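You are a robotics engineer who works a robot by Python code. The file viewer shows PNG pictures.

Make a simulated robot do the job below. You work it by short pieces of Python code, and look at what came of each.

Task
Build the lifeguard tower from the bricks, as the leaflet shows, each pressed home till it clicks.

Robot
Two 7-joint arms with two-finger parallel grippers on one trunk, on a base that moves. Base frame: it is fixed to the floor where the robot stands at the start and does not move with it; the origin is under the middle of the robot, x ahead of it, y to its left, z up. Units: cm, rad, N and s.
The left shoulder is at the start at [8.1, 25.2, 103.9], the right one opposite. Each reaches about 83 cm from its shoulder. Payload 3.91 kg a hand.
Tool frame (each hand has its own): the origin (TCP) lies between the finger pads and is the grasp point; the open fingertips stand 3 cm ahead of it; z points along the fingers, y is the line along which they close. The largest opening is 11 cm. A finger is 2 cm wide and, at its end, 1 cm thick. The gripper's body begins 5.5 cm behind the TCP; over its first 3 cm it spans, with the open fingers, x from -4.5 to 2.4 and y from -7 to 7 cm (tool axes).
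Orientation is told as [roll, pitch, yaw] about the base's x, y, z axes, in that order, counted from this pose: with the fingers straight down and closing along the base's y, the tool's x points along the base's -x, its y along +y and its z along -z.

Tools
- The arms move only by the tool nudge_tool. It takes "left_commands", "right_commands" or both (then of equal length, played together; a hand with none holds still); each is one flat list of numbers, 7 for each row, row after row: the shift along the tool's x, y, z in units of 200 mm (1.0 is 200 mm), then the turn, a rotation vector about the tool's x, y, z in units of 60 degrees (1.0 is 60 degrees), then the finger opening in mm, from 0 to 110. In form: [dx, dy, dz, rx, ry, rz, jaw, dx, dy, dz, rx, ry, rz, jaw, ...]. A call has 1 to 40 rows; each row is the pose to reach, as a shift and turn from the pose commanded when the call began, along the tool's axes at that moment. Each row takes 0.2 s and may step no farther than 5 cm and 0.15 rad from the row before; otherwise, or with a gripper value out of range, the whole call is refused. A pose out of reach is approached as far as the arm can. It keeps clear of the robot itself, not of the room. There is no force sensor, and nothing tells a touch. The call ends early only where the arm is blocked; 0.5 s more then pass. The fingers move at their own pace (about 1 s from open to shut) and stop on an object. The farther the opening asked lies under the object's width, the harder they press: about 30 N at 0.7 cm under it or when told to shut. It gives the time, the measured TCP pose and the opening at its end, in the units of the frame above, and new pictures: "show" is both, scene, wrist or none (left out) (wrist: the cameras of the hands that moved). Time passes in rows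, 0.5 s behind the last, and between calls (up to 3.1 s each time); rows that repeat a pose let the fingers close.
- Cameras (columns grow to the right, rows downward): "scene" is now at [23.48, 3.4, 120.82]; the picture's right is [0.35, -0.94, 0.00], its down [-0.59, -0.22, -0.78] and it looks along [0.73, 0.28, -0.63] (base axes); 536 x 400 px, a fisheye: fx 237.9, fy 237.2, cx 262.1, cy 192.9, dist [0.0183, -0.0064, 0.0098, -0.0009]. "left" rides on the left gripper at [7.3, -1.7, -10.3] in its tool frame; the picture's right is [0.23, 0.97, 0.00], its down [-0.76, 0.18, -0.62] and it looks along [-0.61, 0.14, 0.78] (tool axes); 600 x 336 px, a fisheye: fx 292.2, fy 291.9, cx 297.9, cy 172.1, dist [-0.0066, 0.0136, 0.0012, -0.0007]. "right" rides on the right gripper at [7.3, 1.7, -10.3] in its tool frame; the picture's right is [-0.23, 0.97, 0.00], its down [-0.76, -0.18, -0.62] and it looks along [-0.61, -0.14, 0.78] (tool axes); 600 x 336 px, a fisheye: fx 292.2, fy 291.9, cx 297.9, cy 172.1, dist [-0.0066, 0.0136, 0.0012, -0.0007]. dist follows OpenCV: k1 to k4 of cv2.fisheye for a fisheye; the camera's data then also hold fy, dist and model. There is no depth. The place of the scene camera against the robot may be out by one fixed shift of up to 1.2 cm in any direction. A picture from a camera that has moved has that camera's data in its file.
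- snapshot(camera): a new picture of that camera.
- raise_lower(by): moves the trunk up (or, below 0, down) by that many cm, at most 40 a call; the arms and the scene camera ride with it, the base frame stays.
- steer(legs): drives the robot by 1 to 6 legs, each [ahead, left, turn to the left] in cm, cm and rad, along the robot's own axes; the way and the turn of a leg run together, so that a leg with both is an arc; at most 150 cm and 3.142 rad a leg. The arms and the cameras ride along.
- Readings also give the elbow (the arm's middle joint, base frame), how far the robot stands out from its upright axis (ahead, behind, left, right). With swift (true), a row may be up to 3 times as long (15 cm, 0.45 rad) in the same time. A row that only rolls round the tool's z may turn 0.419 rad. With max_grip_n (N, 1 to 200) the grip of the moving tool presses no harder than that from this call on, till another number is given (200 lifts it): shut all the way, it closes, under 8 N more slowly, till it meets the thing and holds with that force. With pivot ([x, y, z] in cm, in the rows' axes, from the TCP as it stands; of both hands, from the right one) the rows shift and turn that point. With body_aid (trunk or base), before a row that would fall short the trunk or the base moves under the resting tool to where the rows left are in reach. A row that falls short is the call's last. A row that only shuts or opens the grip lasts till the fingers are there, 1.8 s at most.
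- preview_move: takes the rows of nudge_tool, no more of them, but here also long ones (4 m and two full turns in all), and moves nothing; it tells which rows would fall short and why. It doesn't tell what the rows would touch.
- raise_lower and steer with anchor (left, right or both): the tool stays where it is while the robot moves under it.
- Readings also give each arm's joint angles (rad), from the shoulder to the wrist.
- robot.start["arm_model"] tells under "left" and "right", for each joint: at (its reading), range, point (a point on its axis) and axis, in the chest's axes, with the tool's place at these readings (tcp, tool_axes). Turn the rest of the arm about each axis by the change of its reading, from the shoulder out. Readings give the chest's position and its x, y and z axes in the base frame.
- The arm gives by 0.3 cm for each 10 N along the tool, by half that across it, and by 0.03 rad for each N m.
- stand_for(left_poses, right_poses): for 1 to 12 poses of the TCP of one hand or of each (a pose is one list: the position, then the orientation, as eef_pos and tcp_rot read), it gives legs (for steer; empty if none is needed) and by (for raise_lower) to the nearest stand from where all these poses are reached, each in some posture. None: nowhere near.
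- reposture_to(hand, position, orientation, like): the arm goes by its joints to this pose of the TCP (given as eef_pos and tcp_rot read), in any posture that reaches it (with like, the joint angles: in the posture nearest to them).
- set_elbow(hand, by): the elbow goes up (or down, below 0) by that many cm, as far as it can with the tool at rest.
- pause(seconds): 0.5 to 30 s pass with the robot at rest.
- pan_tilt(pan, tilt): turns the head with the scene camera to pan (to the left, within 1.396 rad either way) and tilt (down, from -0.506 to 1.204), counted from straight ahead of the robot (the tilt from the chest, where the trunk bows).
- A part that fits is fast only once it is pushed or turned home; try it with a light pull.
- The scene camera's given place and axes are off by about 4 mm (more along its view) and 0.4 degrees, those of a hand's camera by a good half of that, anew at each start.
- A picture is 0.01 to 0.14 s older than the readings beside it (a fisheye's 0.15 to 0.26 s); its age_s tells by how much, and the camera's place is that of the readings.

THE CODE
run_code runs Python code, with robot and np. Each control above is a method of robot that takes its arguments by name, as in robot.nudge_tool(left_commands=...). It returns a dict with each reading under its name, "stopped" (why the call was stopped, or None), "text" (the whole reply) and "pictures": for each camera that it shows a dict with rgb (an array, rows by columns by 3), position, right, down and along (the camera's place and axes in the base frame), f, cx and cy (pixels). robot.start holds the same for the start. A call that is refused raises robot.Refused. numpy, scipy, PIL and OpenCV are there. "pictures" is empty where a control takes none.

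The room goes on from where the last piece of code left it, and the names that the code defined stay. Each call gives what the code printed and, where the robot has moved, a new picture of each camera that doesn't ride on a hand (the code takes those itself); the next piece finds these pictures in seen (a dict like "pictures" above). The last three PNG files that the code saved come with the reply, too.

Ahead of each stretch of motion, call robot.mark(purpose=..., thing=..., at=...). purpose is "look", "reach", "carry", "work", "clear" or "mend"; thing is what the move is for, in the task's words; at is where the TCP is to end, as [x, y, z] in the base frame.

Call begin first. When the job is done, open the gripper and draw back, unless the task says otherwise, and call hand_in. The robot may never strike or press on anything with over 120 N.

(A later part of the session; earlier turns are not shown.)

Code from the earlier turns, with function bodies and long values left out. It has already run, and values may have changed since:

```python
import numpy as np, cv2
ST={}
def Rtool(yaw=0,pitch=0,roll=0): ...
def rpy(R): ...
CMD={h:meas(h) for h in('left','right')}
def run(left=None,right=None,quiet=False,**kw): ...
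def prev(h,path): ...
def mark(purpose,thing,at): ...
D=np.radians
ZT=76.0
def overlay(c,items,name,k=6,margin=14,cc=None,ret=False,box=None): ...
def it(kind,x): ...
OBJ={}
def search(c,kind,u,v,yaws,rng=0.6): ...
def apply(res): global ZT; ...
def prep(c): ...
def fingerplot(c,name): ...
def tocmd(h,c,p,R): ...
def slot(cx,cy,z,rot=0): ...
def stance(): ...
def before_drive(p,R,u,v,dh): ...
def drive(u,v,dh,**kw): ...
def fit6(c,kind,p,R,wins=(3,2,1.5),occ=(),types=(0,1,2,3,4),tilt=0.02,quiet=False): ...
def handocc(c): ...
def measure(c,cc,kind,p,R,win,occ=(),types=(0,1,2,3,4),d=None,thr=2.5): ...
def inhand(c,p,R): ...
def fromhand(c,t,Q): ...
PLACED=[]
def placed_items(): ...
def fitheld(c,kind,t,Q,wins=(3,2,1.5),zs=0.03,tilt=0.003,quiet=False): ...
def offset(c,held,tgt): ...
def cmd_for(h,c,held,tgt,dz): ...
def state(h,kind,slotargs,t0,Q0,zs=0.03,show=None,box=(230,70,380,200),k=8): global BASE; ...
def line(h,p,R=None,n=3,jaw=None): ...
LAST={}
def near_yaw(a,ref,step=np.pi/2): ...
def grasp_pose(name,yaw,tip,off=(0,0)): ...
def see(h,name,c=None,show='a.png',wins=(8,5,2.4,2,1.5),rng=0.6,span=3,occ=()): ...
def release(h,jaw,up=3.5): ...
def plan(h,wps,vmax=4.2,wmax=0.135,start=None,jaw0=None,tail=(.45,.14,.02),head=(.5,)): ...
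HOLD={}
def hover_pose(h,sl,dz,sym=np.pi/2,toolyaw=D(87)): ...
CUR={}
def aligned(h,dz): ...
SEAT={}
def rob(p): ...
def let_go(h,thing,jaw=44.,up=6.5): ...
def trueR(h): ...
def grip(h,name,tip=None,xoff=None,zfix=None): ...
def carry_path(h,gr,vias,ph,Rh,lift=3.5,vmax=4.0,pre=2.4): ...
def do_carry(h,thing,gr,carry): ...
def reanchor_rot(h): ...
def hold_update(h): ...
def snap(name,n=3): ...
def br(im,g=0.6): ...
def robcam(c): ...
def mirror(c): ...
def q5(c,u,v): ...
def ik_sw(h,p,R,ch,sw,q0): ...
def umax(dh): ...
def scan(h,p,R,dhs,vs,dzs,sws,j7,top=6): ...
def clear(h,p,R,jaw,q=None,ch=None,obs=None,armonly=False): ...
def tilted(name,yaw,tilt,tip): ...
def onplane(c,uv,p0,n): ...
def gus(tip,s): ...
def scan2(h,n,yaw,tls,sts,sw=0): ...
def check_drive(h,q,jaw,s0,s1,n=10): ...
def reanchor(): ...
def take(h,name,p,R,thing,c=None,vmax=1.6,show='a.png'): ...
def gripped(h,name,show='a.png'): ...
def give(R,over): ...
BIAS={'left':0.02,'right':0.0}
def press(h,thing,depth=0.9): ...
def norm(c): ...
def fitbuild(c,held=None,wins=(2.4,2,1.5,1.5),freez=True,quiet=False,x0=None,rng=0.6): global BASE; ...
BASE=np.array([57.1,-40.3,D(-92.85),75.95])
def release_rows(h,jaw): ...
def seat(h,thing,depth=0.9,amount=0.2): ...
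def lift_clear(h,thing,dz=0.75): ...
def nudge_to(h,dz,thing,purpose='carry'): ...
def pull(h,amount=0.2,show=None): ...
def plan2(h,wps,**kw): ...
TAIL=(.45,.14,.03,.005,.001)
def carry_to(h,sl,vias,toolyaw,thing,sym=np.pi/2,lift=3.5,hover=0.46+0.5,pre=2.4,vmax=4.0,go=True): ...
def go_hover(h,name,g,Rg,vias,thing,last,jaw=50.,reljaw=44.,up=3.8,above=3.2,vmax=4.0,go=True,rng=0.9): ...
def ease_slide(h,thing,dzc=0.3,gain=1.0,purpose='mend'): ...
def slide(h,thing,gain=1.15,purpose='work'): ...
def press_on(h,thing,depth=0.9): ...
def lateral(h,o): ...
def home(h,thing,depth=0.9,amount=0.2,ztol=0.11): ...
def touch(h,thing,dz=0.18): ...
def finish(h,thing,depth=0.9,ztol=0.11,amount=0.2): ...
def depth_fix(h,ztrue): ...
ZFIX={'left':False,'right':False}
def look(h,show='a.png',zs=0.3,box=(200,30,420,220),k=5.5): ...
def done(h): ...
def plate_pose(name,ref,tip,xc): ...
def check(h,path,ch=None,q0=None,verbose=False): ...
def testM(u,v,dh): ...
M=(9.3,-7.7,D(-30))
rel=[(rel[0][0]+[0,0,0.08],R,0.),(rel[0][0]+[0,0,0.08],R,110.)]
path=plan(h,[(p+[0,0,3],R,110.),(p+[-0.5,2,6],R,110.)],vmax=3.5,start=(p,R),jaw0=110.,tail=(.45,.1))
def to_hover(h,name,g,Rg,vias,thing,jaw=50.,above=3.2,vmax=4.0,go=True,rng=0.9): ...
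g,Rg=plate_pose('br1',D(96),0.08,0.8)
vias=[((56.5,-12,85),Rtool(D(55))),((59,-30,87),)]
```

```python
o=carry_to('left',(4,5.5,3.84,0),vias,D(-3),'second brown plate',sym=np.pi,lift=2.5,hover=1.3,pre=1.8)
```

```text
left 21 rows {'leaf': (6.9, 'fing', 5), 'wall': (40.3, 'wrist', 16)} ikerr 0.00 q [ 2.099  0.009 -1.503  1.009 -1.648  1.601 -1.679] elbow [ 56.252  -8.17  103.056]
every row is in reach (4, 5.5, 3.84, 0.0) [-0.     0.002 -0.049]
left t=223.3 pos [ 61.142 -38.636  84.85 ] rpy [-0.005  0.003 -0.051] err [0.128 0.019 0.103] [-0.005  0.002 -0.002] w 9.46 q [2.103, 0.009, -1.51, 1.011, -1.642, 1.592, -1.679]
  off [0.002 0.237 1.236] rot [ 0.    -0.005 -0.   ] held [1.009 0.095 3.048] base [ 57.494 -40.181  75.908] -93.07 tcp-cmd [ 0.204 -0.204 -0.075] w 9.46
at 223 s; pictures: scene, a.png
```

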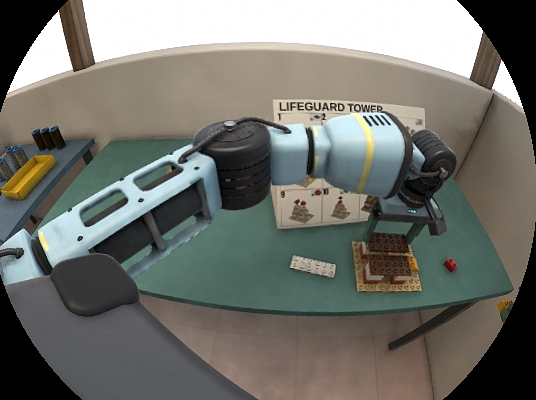

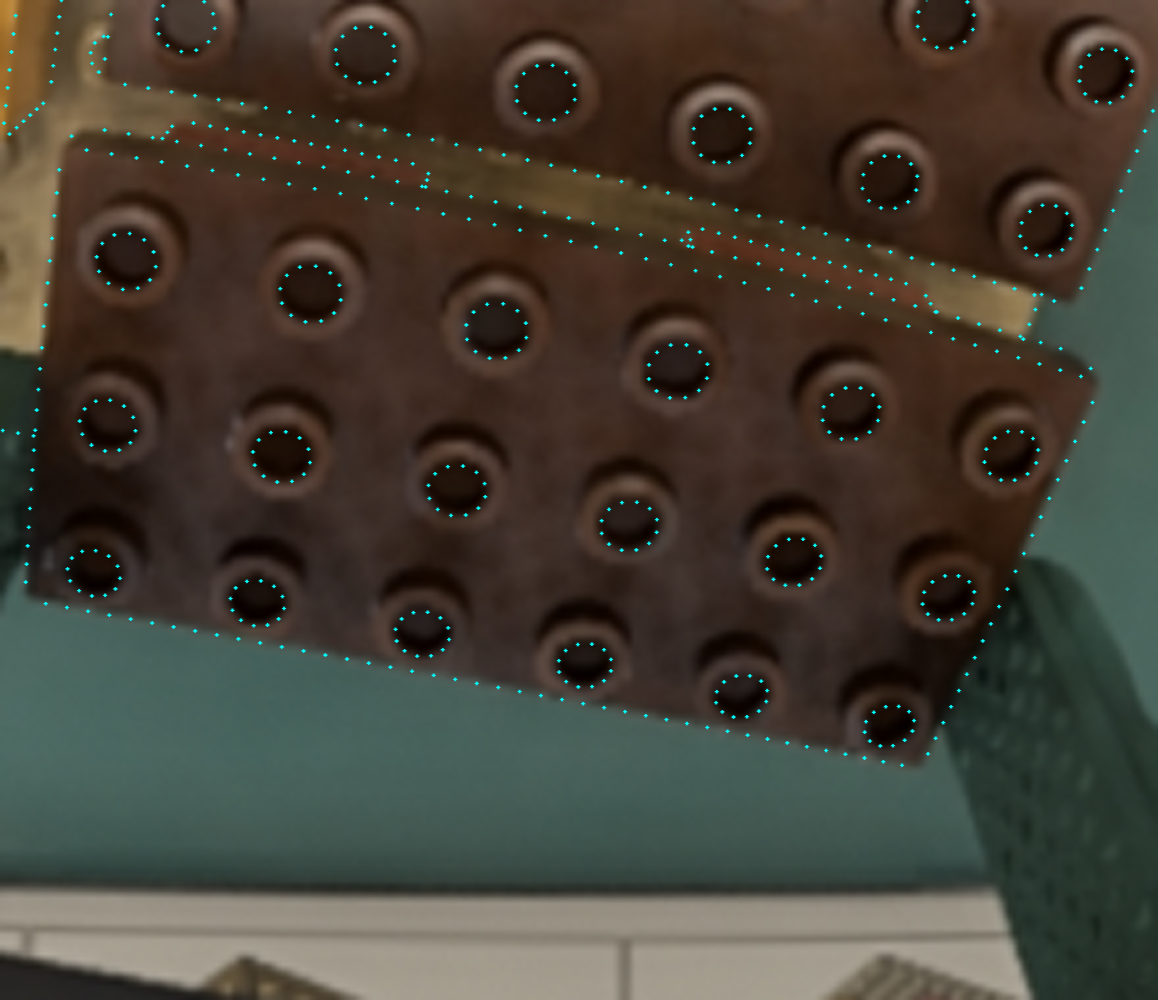

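```python
def touch(h,thing,dz=0.18,bias=(0,0)):
    p,R=aligned(h,0); ax=-R[:,0]*[1,1,0]; p=p+BIAS[h]*ax/np.linalg.norm(ax)+[bias[0],bias[1],0]; SEAT[h]=(p,R); d0=CMD[h][0][2]-p[2]
    hs=[min(d0,max(0.7,d0-0.45)),0.5,dz+0.08,dz+0.01,dz+0.002,dz]
    mark('work',thing,p); run(**{h:[(p+[0,0,d],R,0.) for d in hs]},quiet=True); return look(h)
o=touch('left','second brown plate',bias=(0.09,0)); print(lateral('left',o))
```

```text
off [-0.002  0.151  0.395] rot [ 0.002 -0.003  0.   ] held [1.006 0.097 3.055] base [ 57.556 -40.014  75.937] -92.96 tcp-cmd [ 0.29  -0.044  0.179] w 9.46
0.1259119816596965
at 225 s; pictures: scene, a.png
```

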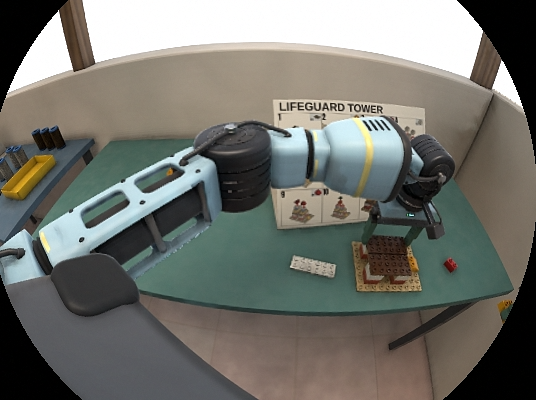

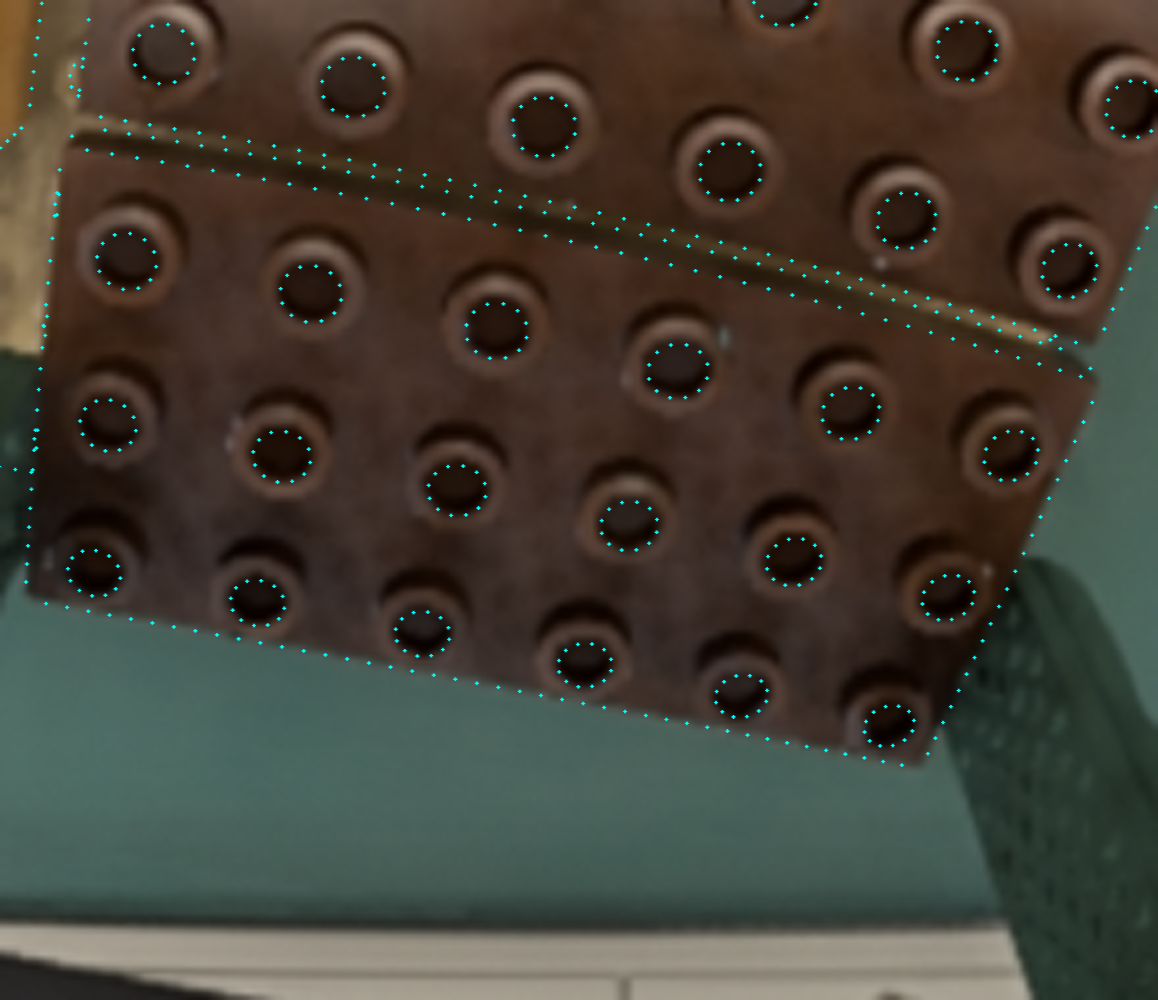

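```python
o=slide('left','second brown plate',gain=1.3); print(lateral('left',o))
```

```text
left t=225.6 pos [ 60.958 -38.776  83.96 ] rpy [-0.003 -0.003 -0.05 ] err [ 0.23  -0.141  0.27 ] [-0.003 -0.005 -0.001] w 9.46 q [2.091, 0.007, -1.517, 1.011, -1.651, 1.581, -1.676]
  off [0.03  0.134 0.409] rot [ 0.004 -0.002 -0.001] held [1.004 0.096 3.054] base [ 57.492 -40.023  75.985] -92.97 tcp-cmd [ 0.365 -0.091  0.242] w 9.46
0.1130284684369641
at 226 s; pictures: scene, a.png
```

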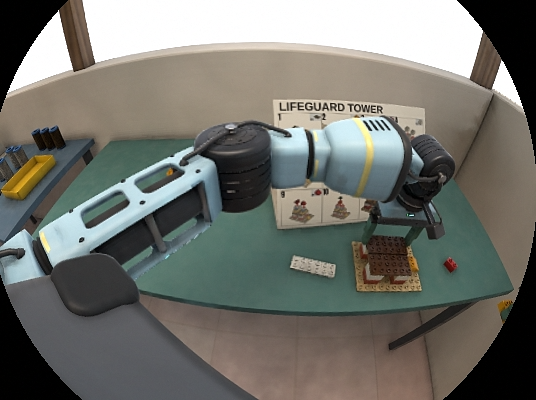

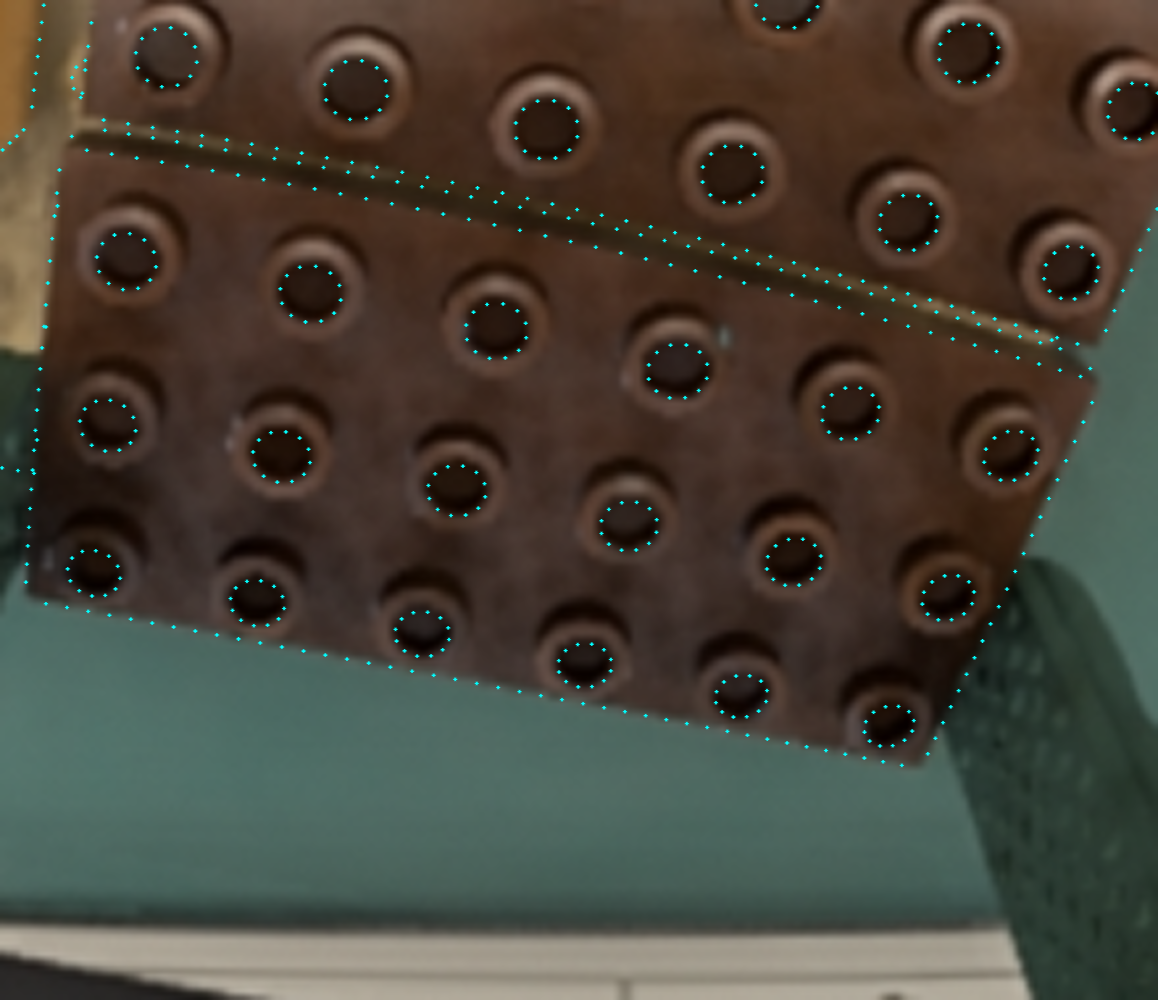

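```python
def slide(h,thing,gain=1.15,purpose='work',up=0.0):
    c,held,(pt,Rt)=CUR[h]; o,r=offset(c,held,(pt,Rt)); ps,R=SEAT[h]; p0,_=CMD[h]
    ax=-R[:,0]*[1,1,0]; d=(-Rt@np.array([o[0],o[1],0])+BIAS[h]*ax/np.linalg.norm(ax))*gain
    SEAT[h]=(ps+d,R); mark(purpose,thing,p0+d); d=d+[0,0,up]
    run(**{h:[(p0+d*s,R,0.) for s in(0.6,0.95,0.995,1)]}); return look(h)
o=slide('left','second brown plate',gain=1.1,up=0.05); print(lateral('left',o))
```

```text
left t=226.5 pos [ 60.73  -38.701  83.85 ] rpy [-0.004 -0.002 -0.052] err [ 0.12  -0.105  0.11 ] [-0.004 -0.003 -0.003] w 9.46 q [2.089, 0.012, -1.518, 1.026, -1.651, 1.58, -1.665]
  off [-0.012 -0.027  0.348] rot [ 0.004 -0.001  0.005] held [0.999 0.095 3.06 ] base [ 57.24  -40.05   75.963] -93.42 tcp-cmd [ 0.076 -0.13   0.114] w 9.46
0.05323787979655376
at 227 s; pictures: scene, a.png
```

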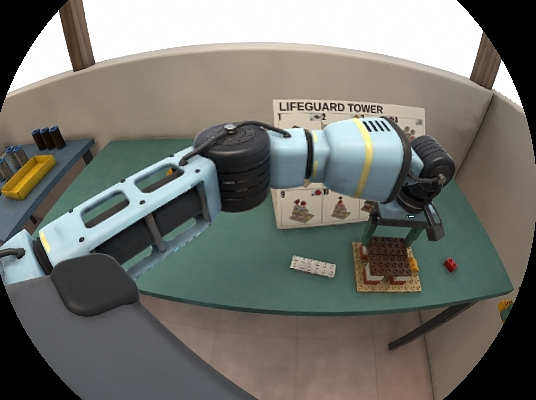

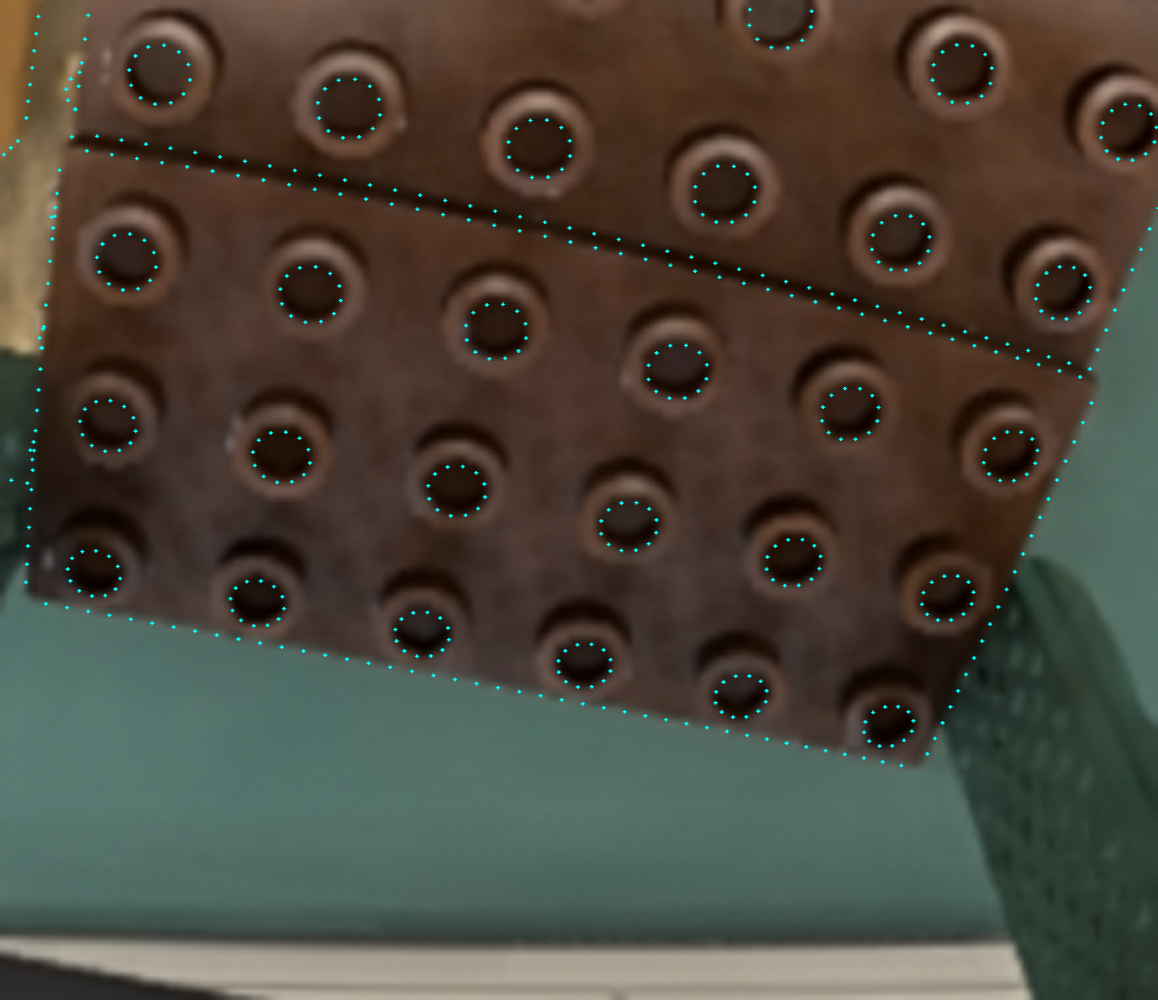

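```python
o=press_on('left','second brown plate',1.45)
```

```text
left t=228.0 pos [ 60.617 -38.635  83.45 ] rpy [-0.004 -0.004 -0.052] err [ 0.009 -0.038  1.402] [-0.004 -0.005 -0.003] w 9.46 q [2.082, 0.007, -1.52, 1.016, -1.656, 1.574, -1.672]
  off [-0.007 -0.099  0.069] rot [ 0.008 -0.004  0.002] held [1.072 0.089 2.988] base [ 57.367 -40.026  76.038] -93.34 tcp-cmd [ 0.201 -0.096  1.532] w 9.46
at 228 s; pictures: scene, a.png
```

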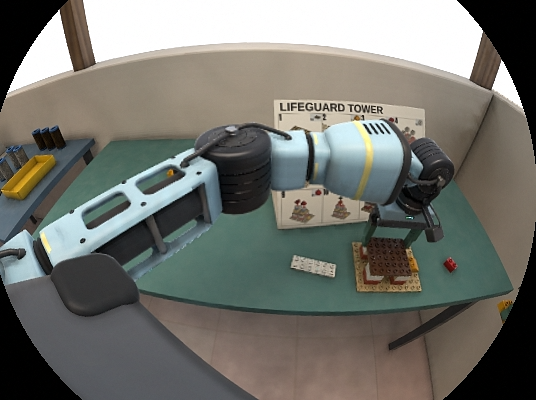

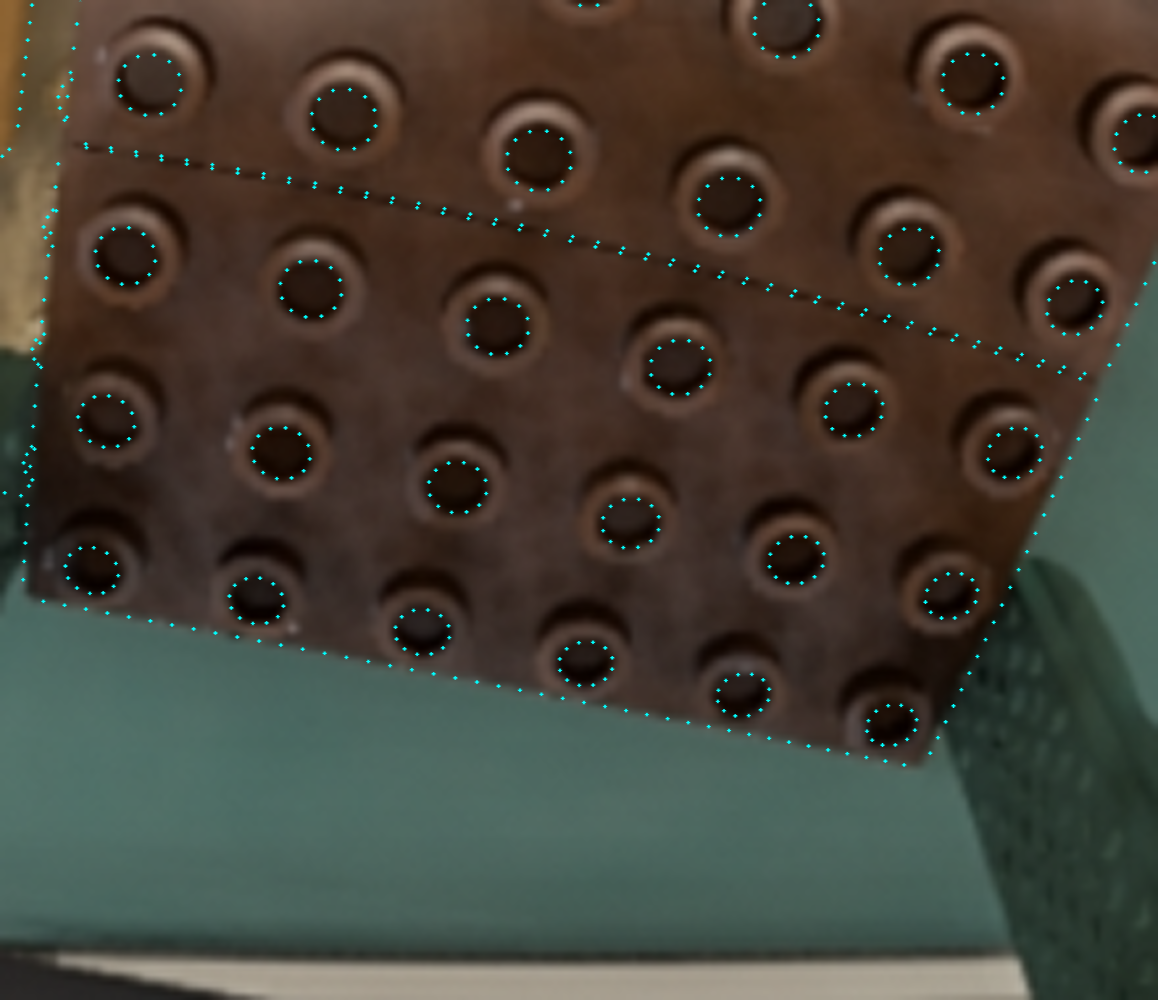

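```python
ZFIX['left']=True; print(HOLD['left'][2]); o=pull('left',0.25)
```

```text
[1.009 0.095 3.048]
left t=229.1 pos [ 60.725 -38.673  83.92 ] rpy [-0.004  0.    -0.05 ] err [ 0.115 -0.077  0.16 ] [-0.004 -0.001 -0.001] w 9.46 q [2.089, 0.012, -1.517, 1.028, -1.651, 1.58, -1.663]
  off [-0.02  -0.028  0.003] rot [ 0.001 -0.003  0.006] held [1.002 0.095 3.048] base [ 57.434 -40.021  76.316] -93.25 tcp-cmd [ 0.275 -0.077  0.088] w 9.46
at 229 s; pictures: scene, d.png
```

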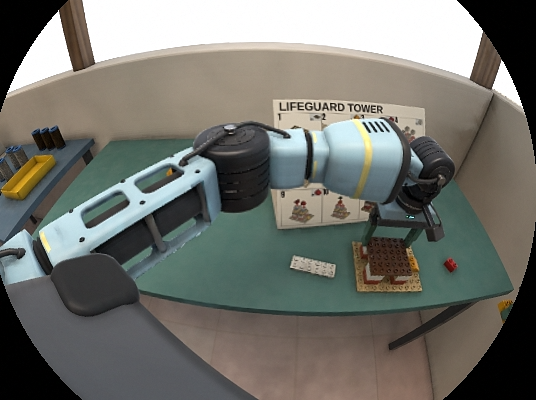

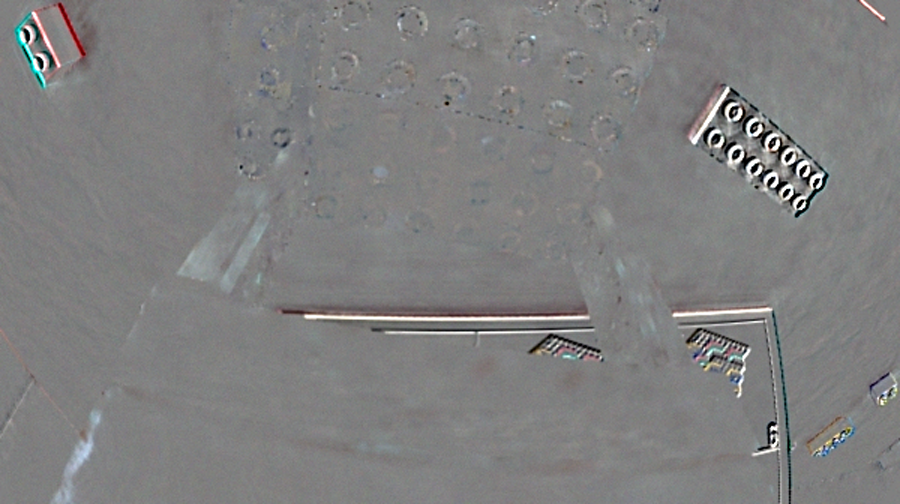

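```python
done('left'); print(PLACED[-1])
g,Rg=grasp_pose('y4',near_yaw(OBJ['y4'][1][2],D(-5),np.pi),0.9); print(g,np.degrees(rpy(Rg)))
def go_hover(h,name,g,Rg,vias,thing,last,jaw=50.,reljaw=44.,up=3.8,above=3.2,vmax=4.0,go=True,rng=0.9,dz=0.0):
    rel=[(p+[0,0,dz],R,j) for p,R,j in release_rows(h,reljaw)]; p,R,_=rel[-1]; BASE[3]=ZT+0.05
    path=plan(h,[(p-up*R[:,2],R,reljaw)]+[(v[0],v[1] if len(v)>1 else Rg,jaw) for v in vias]+[(g+[0,0,above],Rg,jaw)],vmax=vmax,start=(p,R),jaw0=reljaw,tail=TAIL[:4])
    check(h,path); t=prev(h,rel+path); print(t)
    if not go or 'every row' not in t: return None
    mark('clear',last,p-up*R[:,2]); run(**{h:rel},quiet=True)
    mark('reach',thing,g); run(**{h:path}); return see(h,name,rng=rng,span=4.5,show='b.png')
vias=[((60,-25,88),),((64,-6,88),),((78,12,86),)]
go_hover('left','y4',g,Rg,vias,'yellow 2x4 brick','second brown plate',jaw=50.,reljaw=110.,go=False,dz=-0.05)
```

```text
('br1', 'p36', 4, 5.5, 3.84, 0.0)
[87.263 18.837 79.761] [ 0.     0.    84.346]
left 30 rows {'leaf': (5.1, 'fing', 15), 'wall': (15.3, 'body', 29)} ikerr 0.00 q [ 2.017  1.125 -1.439  0.988 -1.625  1.549 -1.295] elbow [ 57.585  27.273 102.8  ]
every row is in reach
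at 229 s; pictures: scene
```

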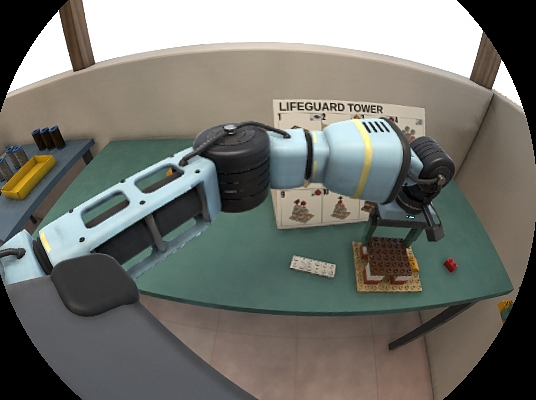

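```python
g,Rg=grasp_pose('y4',near_yaw(OBJ['y4'][1][2]+np.pi/2,D(-5),np.pi),0.9); print(g,np.degrees(rpy(Rg)))
print(HOLD['right'])
overlay(LAST['left'],[it(*OBJ[n]) for n in('y4','bl1','bl2')],'a.png',8,box=(500,250,600,336))
go_hover('left','y4',g,Rg,vias,'yellow 2x4 brick','second brown plate',jaw=50.,reljaw=110.,go=False,dz=-0.05)
```

```text
[87.263 18.837 79.761] [ 0.     0.    -5.654]
('y4b', 'b24', array([ 0.017, -0.062,  4.018]), array([[-0.,  1.,  0.],
       [ 1.,  0.,  0.],
       [ 0.,  0., -1.]]))
left 22 rows {'leaf': (7.4, 'body', 10), 'wall': (17.0, 'wrist', 19)} ikerr 0.00 q [ 2.032  1.126 -1.466  0.988 -1.612  1.542 -2.866] elbow [ 57.586  27.29  102.982]
every row is in reach
at 229 s; pictures: scene, a.png
```

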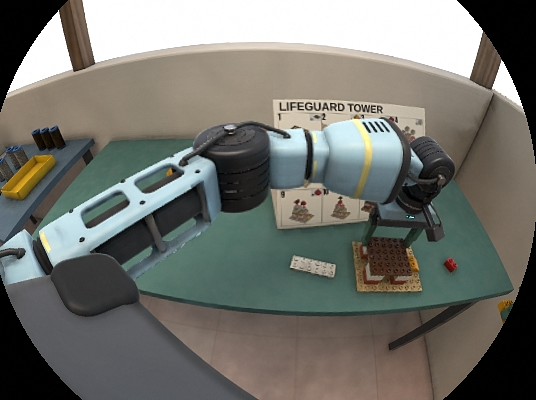

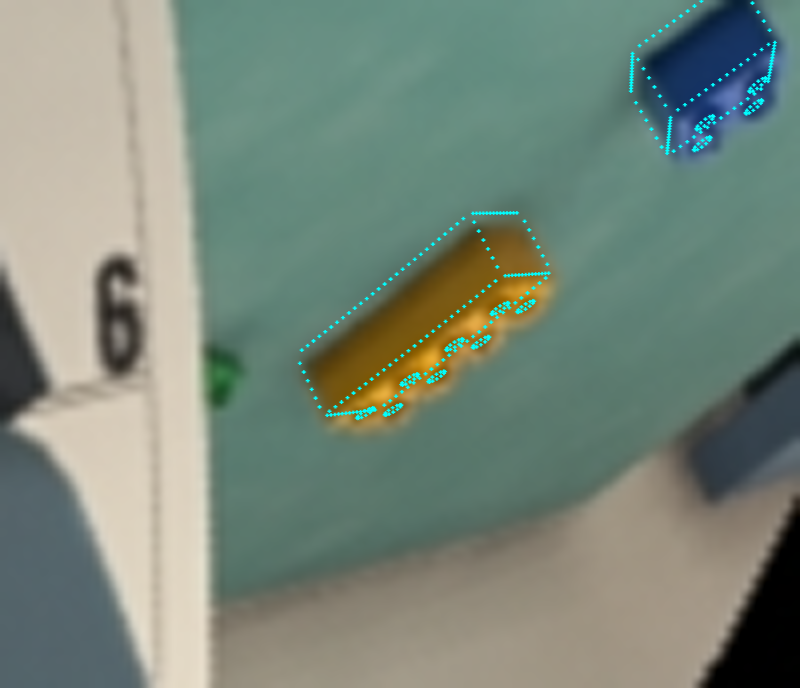

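```python
c=go_hover('left','y4',g,Rg,vias,'yellow 2x4 brick','second brown plate',jaw=50.,reljaw=110.,dz=-0.05)
```

```text
left 22 rows {'leaf': (7.4, 'body', 10), 'wall': (17.0, 'wrist', 19)} ikerr 0.00 q [ 2.032  1.126 -1.466  0.988 -1.612  1.542 -2.866] elbow [ 57.586  27.29  102.982]
every row is in reach
left t=234.5 pos [87.294 18.895 82.98 ] rpy [-0.002  0.004 -0.095] err [0.031 0.058 0.019] [-0.002  0.004  0.003] w 5.02 q [2.046, 1.124, -1.48, 0.979, -1.602, 1.543, -2.869]
b24 u 87.481 v 18.672 yaw -95.65 z 75.861 n 237 med 0.29
  in tool axes [ 0.012 -0.078  7.124] yaw err 0.28
at 235 s; pictures: scene, b.png
```

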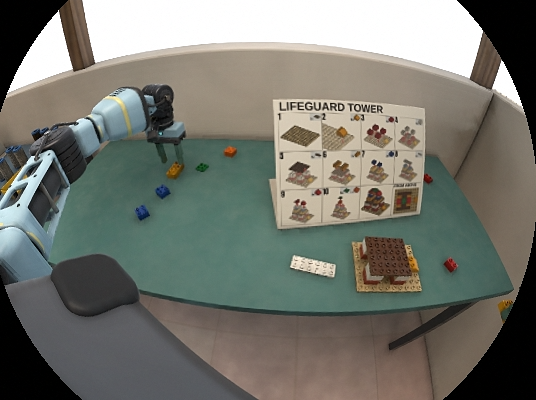

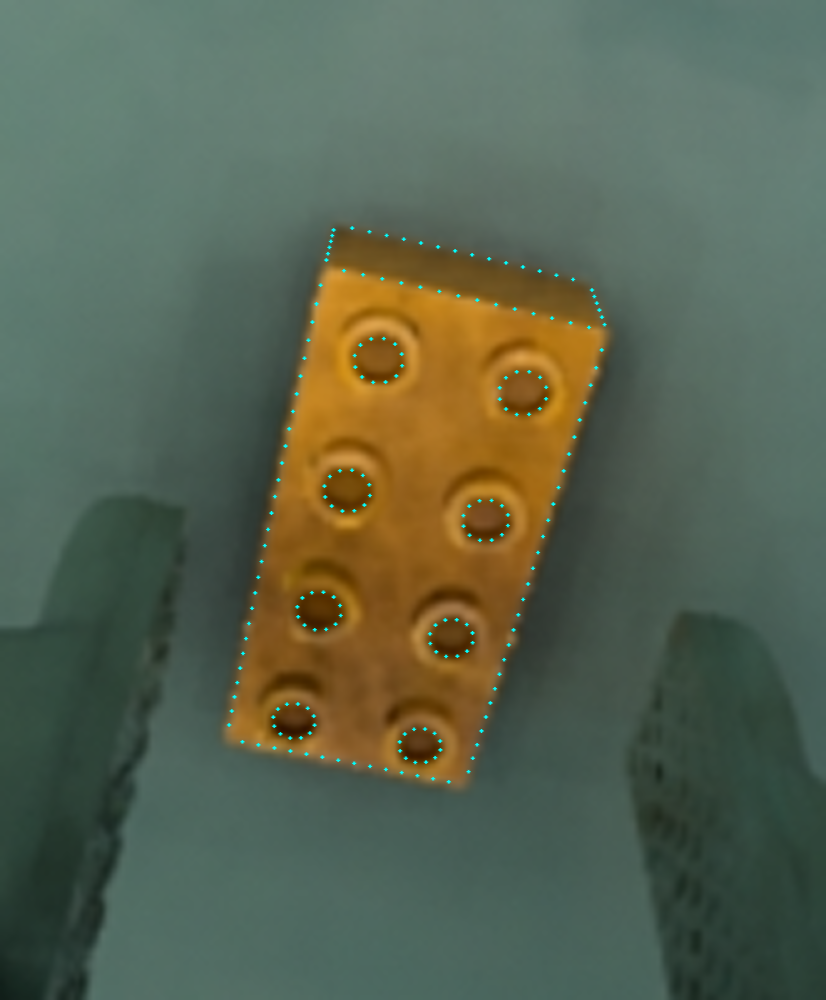

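```python
g,Rg=grasp_pose('y4',near_yaw(OBJ['y4'][1][2]+np.pi/2,D(-5),np.pi),0.9)
c=take('left','y4',g,Rg,'yellow 2x4 brick',show='b.png'); print(HOLD['left'][2])
if abs(ST['left_width']-3.1)<0.25:
    o=carry_to('left',(2,4,4.48,0),[((77,11,85.5),),((63,-6,87.5),),((58,-25,88.5),)],D(-3),'yellow 2x4 brick',sym=np.pi,lift=3.0,pre=2.0)
```

```text
left t=236.3 pos [87.154 18.591 79.56 ] rpy [-0.004  0.003 -0.104] err [-0.08  -0.056 -0.177] [-0.004  0.003 -0.001] w 3.05 q [1.976, 1.115, -1.484, 0.977, -1.592, 1.471, -2.871]
  expected [-0.192  0.085  3.746]
held b24 n 230 rms 0.46 t [0.012 0.087 3.656] d [ 0.001 -0.    -0.003  0.    -0.001  0.002]
[0.012 0.087 3.656]
left 23 rows {'leaf': (7.5, 'body', 8), 'wall': (17.0, 'wrist', 0)} ikerr 0.00 q [ 2.114  0.137 -1.514  1.318 -1.62   1.612 -1.504] elbow [ 58.514  -4.478 103.542]
every row is in reach (2, 4, 4.48, 0.0) [-0.     0.    -0.057]
left t=241.0 pos [ 57.646 -35.35   85.77 ] rpy [-0.005  0.001 -0.051] err [-0.069 -0.033  0.124] [-0.005  0.001  0.005] w 3.05 q [2.107, 0.138, -1.501, 1.321, -1.628, 1.616, -1.501]
  off [-0.012  0.207  0.928] rot [ 0.001 -0.004 -0.003] held [-0.003  0.082  3.661] base [ 57.297 -40.131  75.978] -93.03 tcp-cmd [ 0.035 -0.089  0.041] w 3.05
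at 241 s; pictures: scene, b.png, a.png
```

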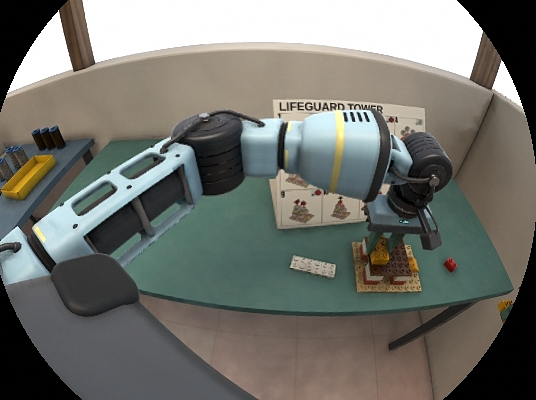

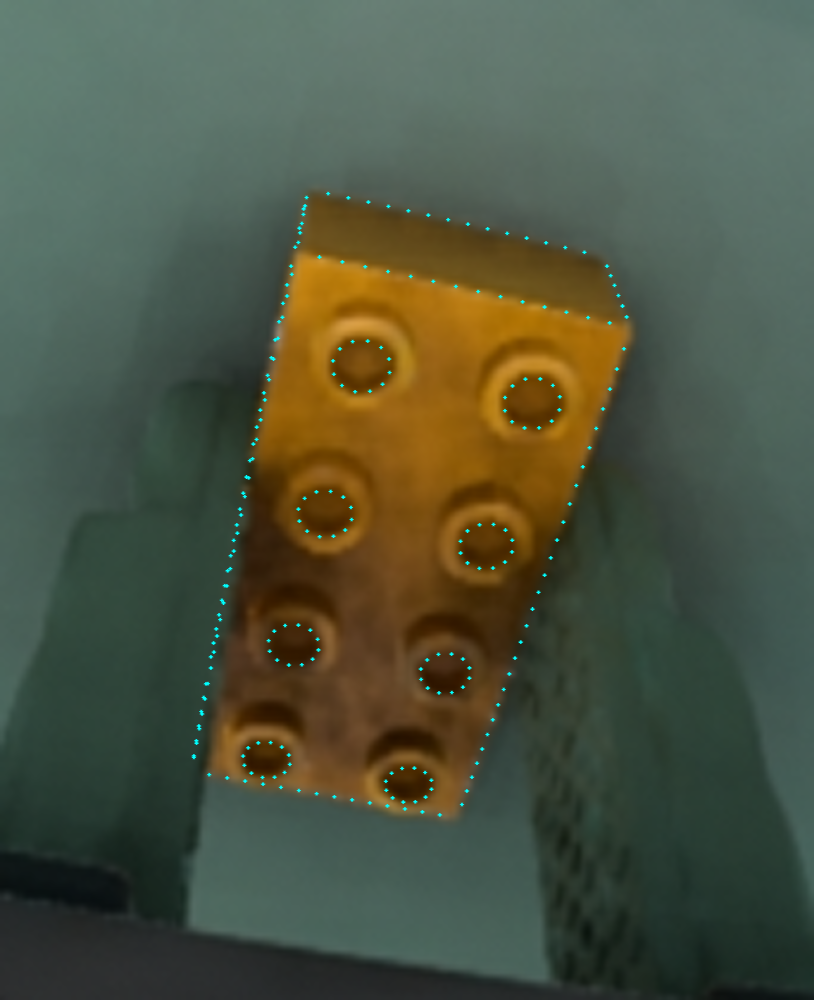

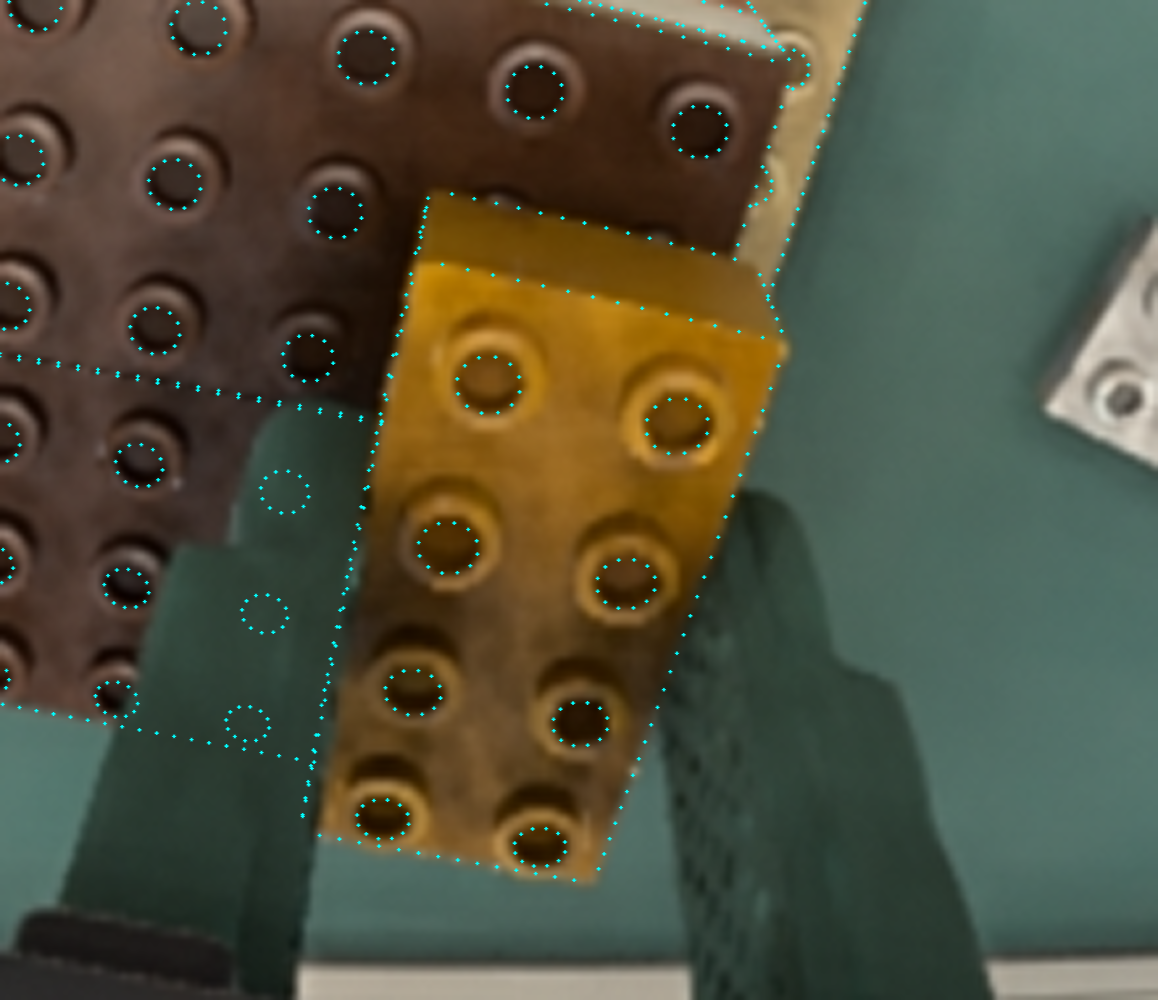

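```python
o=touch('left','yellow 2x4 brick',dz=0.22); print(lateral('left',o))
```

```text
off [-0.006  0.008  0.349] rot [ 0.002 -0.004  0.002] held [-0.01   0.086  3.67 ] base [ 57.275 -39.996  75.909] -93.16 tcp-cmd [0.001 0.05  0.109] w 3.05
0.017648635822985006
at 242 s; pictures: scene, a.png
```

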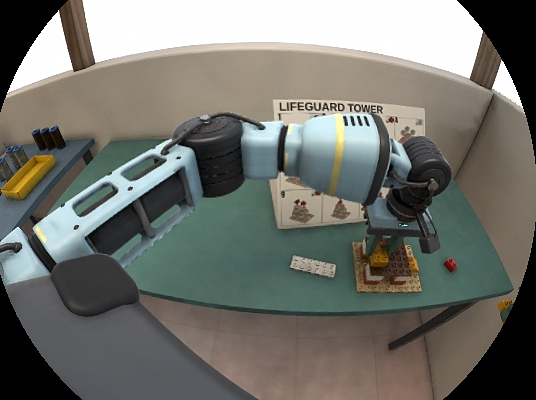

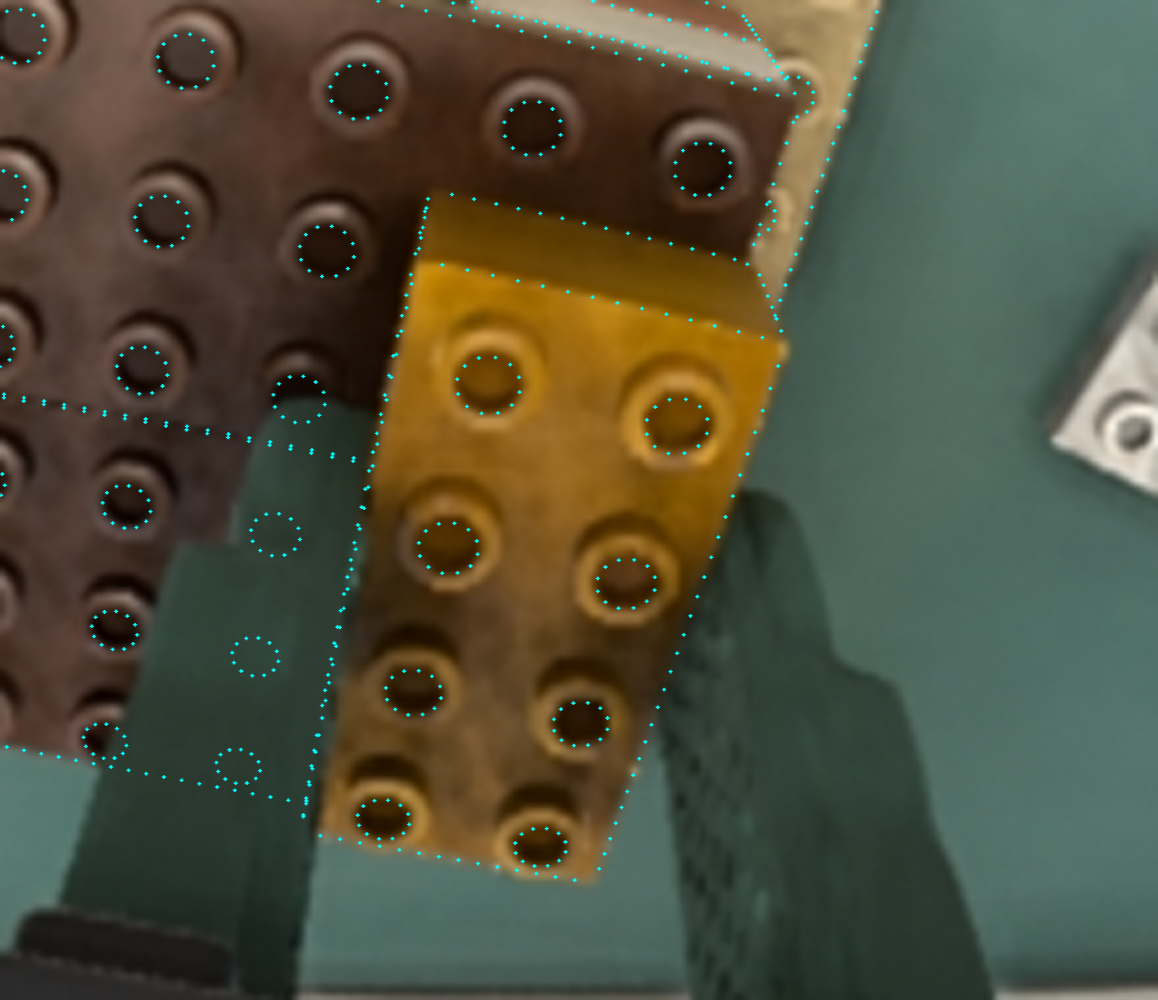

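```python
ok=home('left','yellow 2x4 brick',depth=1.5,amount=0.2)
```

```text
left t=243.8 pos [ 57.497 -35.44   84.63 ] rpy [-0.007 -0.001 -0.052] err [-0.035 -0.121  1.423] [-0.007 -0.001  0.001] w 3.05 q [2.089, 0.134, -1.51, 1.318, -1.642, 1.602, -1.499]
  off [-0.002  0.006 -0.01 ] rot [ 0.006 -0.004  0.003] held [-0.012  0.091  3.666] base [ 57.35  -40.115  75.991] -93.27 tcp-cmd [ 0.066 -0.08   1.561] w 3.05
left t=244.8 pos [ 57.596 -35.351  84.94 ] rpy [-0.002  0.001 -0.052] err [ 0.064 -0.032  0.021] [-0.002  0.001  0.001] w 3.05 q [2.096, 0.136, -1.508, 1.319, -1.637, 1.609, -1.501]
  off [0.014 0.01  0.019] rot [ 0.002 -0.001  0.001] held [-0.008  0.085  3.658] base [ 57.498 -40.053  76.04 ] -93.36 tcp-cmd [ 0.239 -0.041 -0.081] w 3.05
SEATED ('y4', 'b24', 2, 4, 4.48, 0.0)
at 245 s; pictures: scene, a.png, d.png
```

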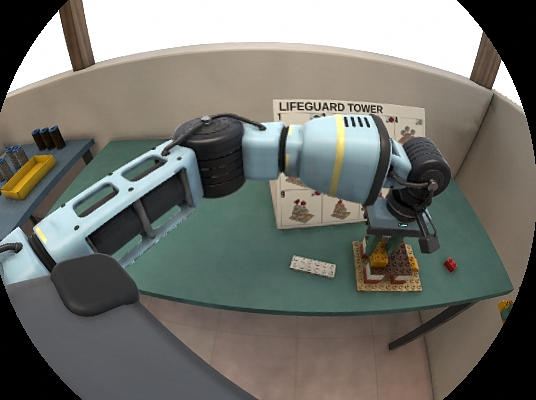

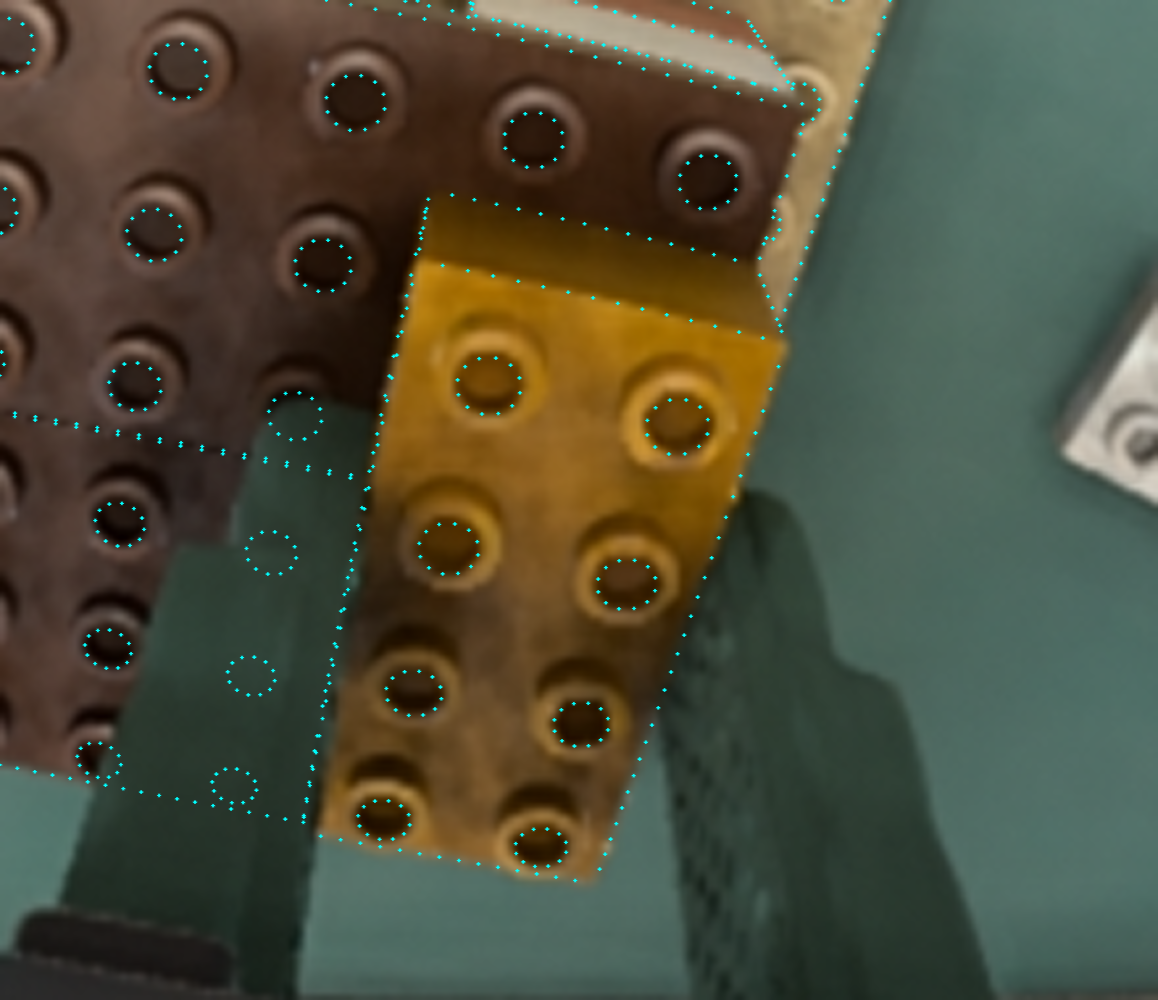

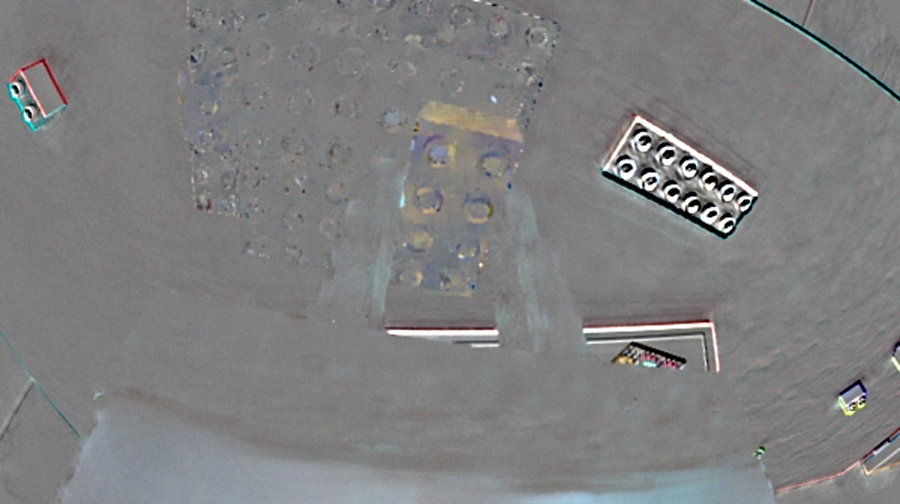

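```python
g,Rg=grasp_pose('bl1',near_yaw(OBJ['bl1'][1][2],D(45)),0.95); print(g,np.degrees(rpy(Rg)))
vias=[((58.5,-24,88.5),Rtool(D(6))),((63,0,87),Rtool(D(30))),((67.3,17,85),)]
c=go_hover('left','bl1',g,Rg,vias,'blue 2x2 brick','yellow 2x4 brick',jaw=50.,reljaw=44.,dz=-0.03)
```

```text
[68.357 22.122 79.811] [ 0.     0.    45.927]
left 20 rows {'leaf': (7.5, 'body', 8), 'wall': (33.5, 'body', 17)} ikerr 0.00 q [ 1.996  1.714 -1.514  1.935 -1.585  1.472 -1.603] elbow [ 43.706  40.449 105.075]
every row is in reach
left t=249.6 pos [68.358 22.018 82.87 ] rpy [0.002 0.004 0.803] err [ 0.001 -0.104 -0.141] [-0.001  0.004  0.001] w 5.08 q [1.974, 1.712, -1.494, 1.934, -1.58, 1.47, -1.6]
b22 u 68.266 v 22.197 yaw -44.33 z 75.861 n 150 med 0.22
  in tool axes [0.034 0.069 7.025] yaw err 0.43
at 250 s; pictures: scene, b.png
```

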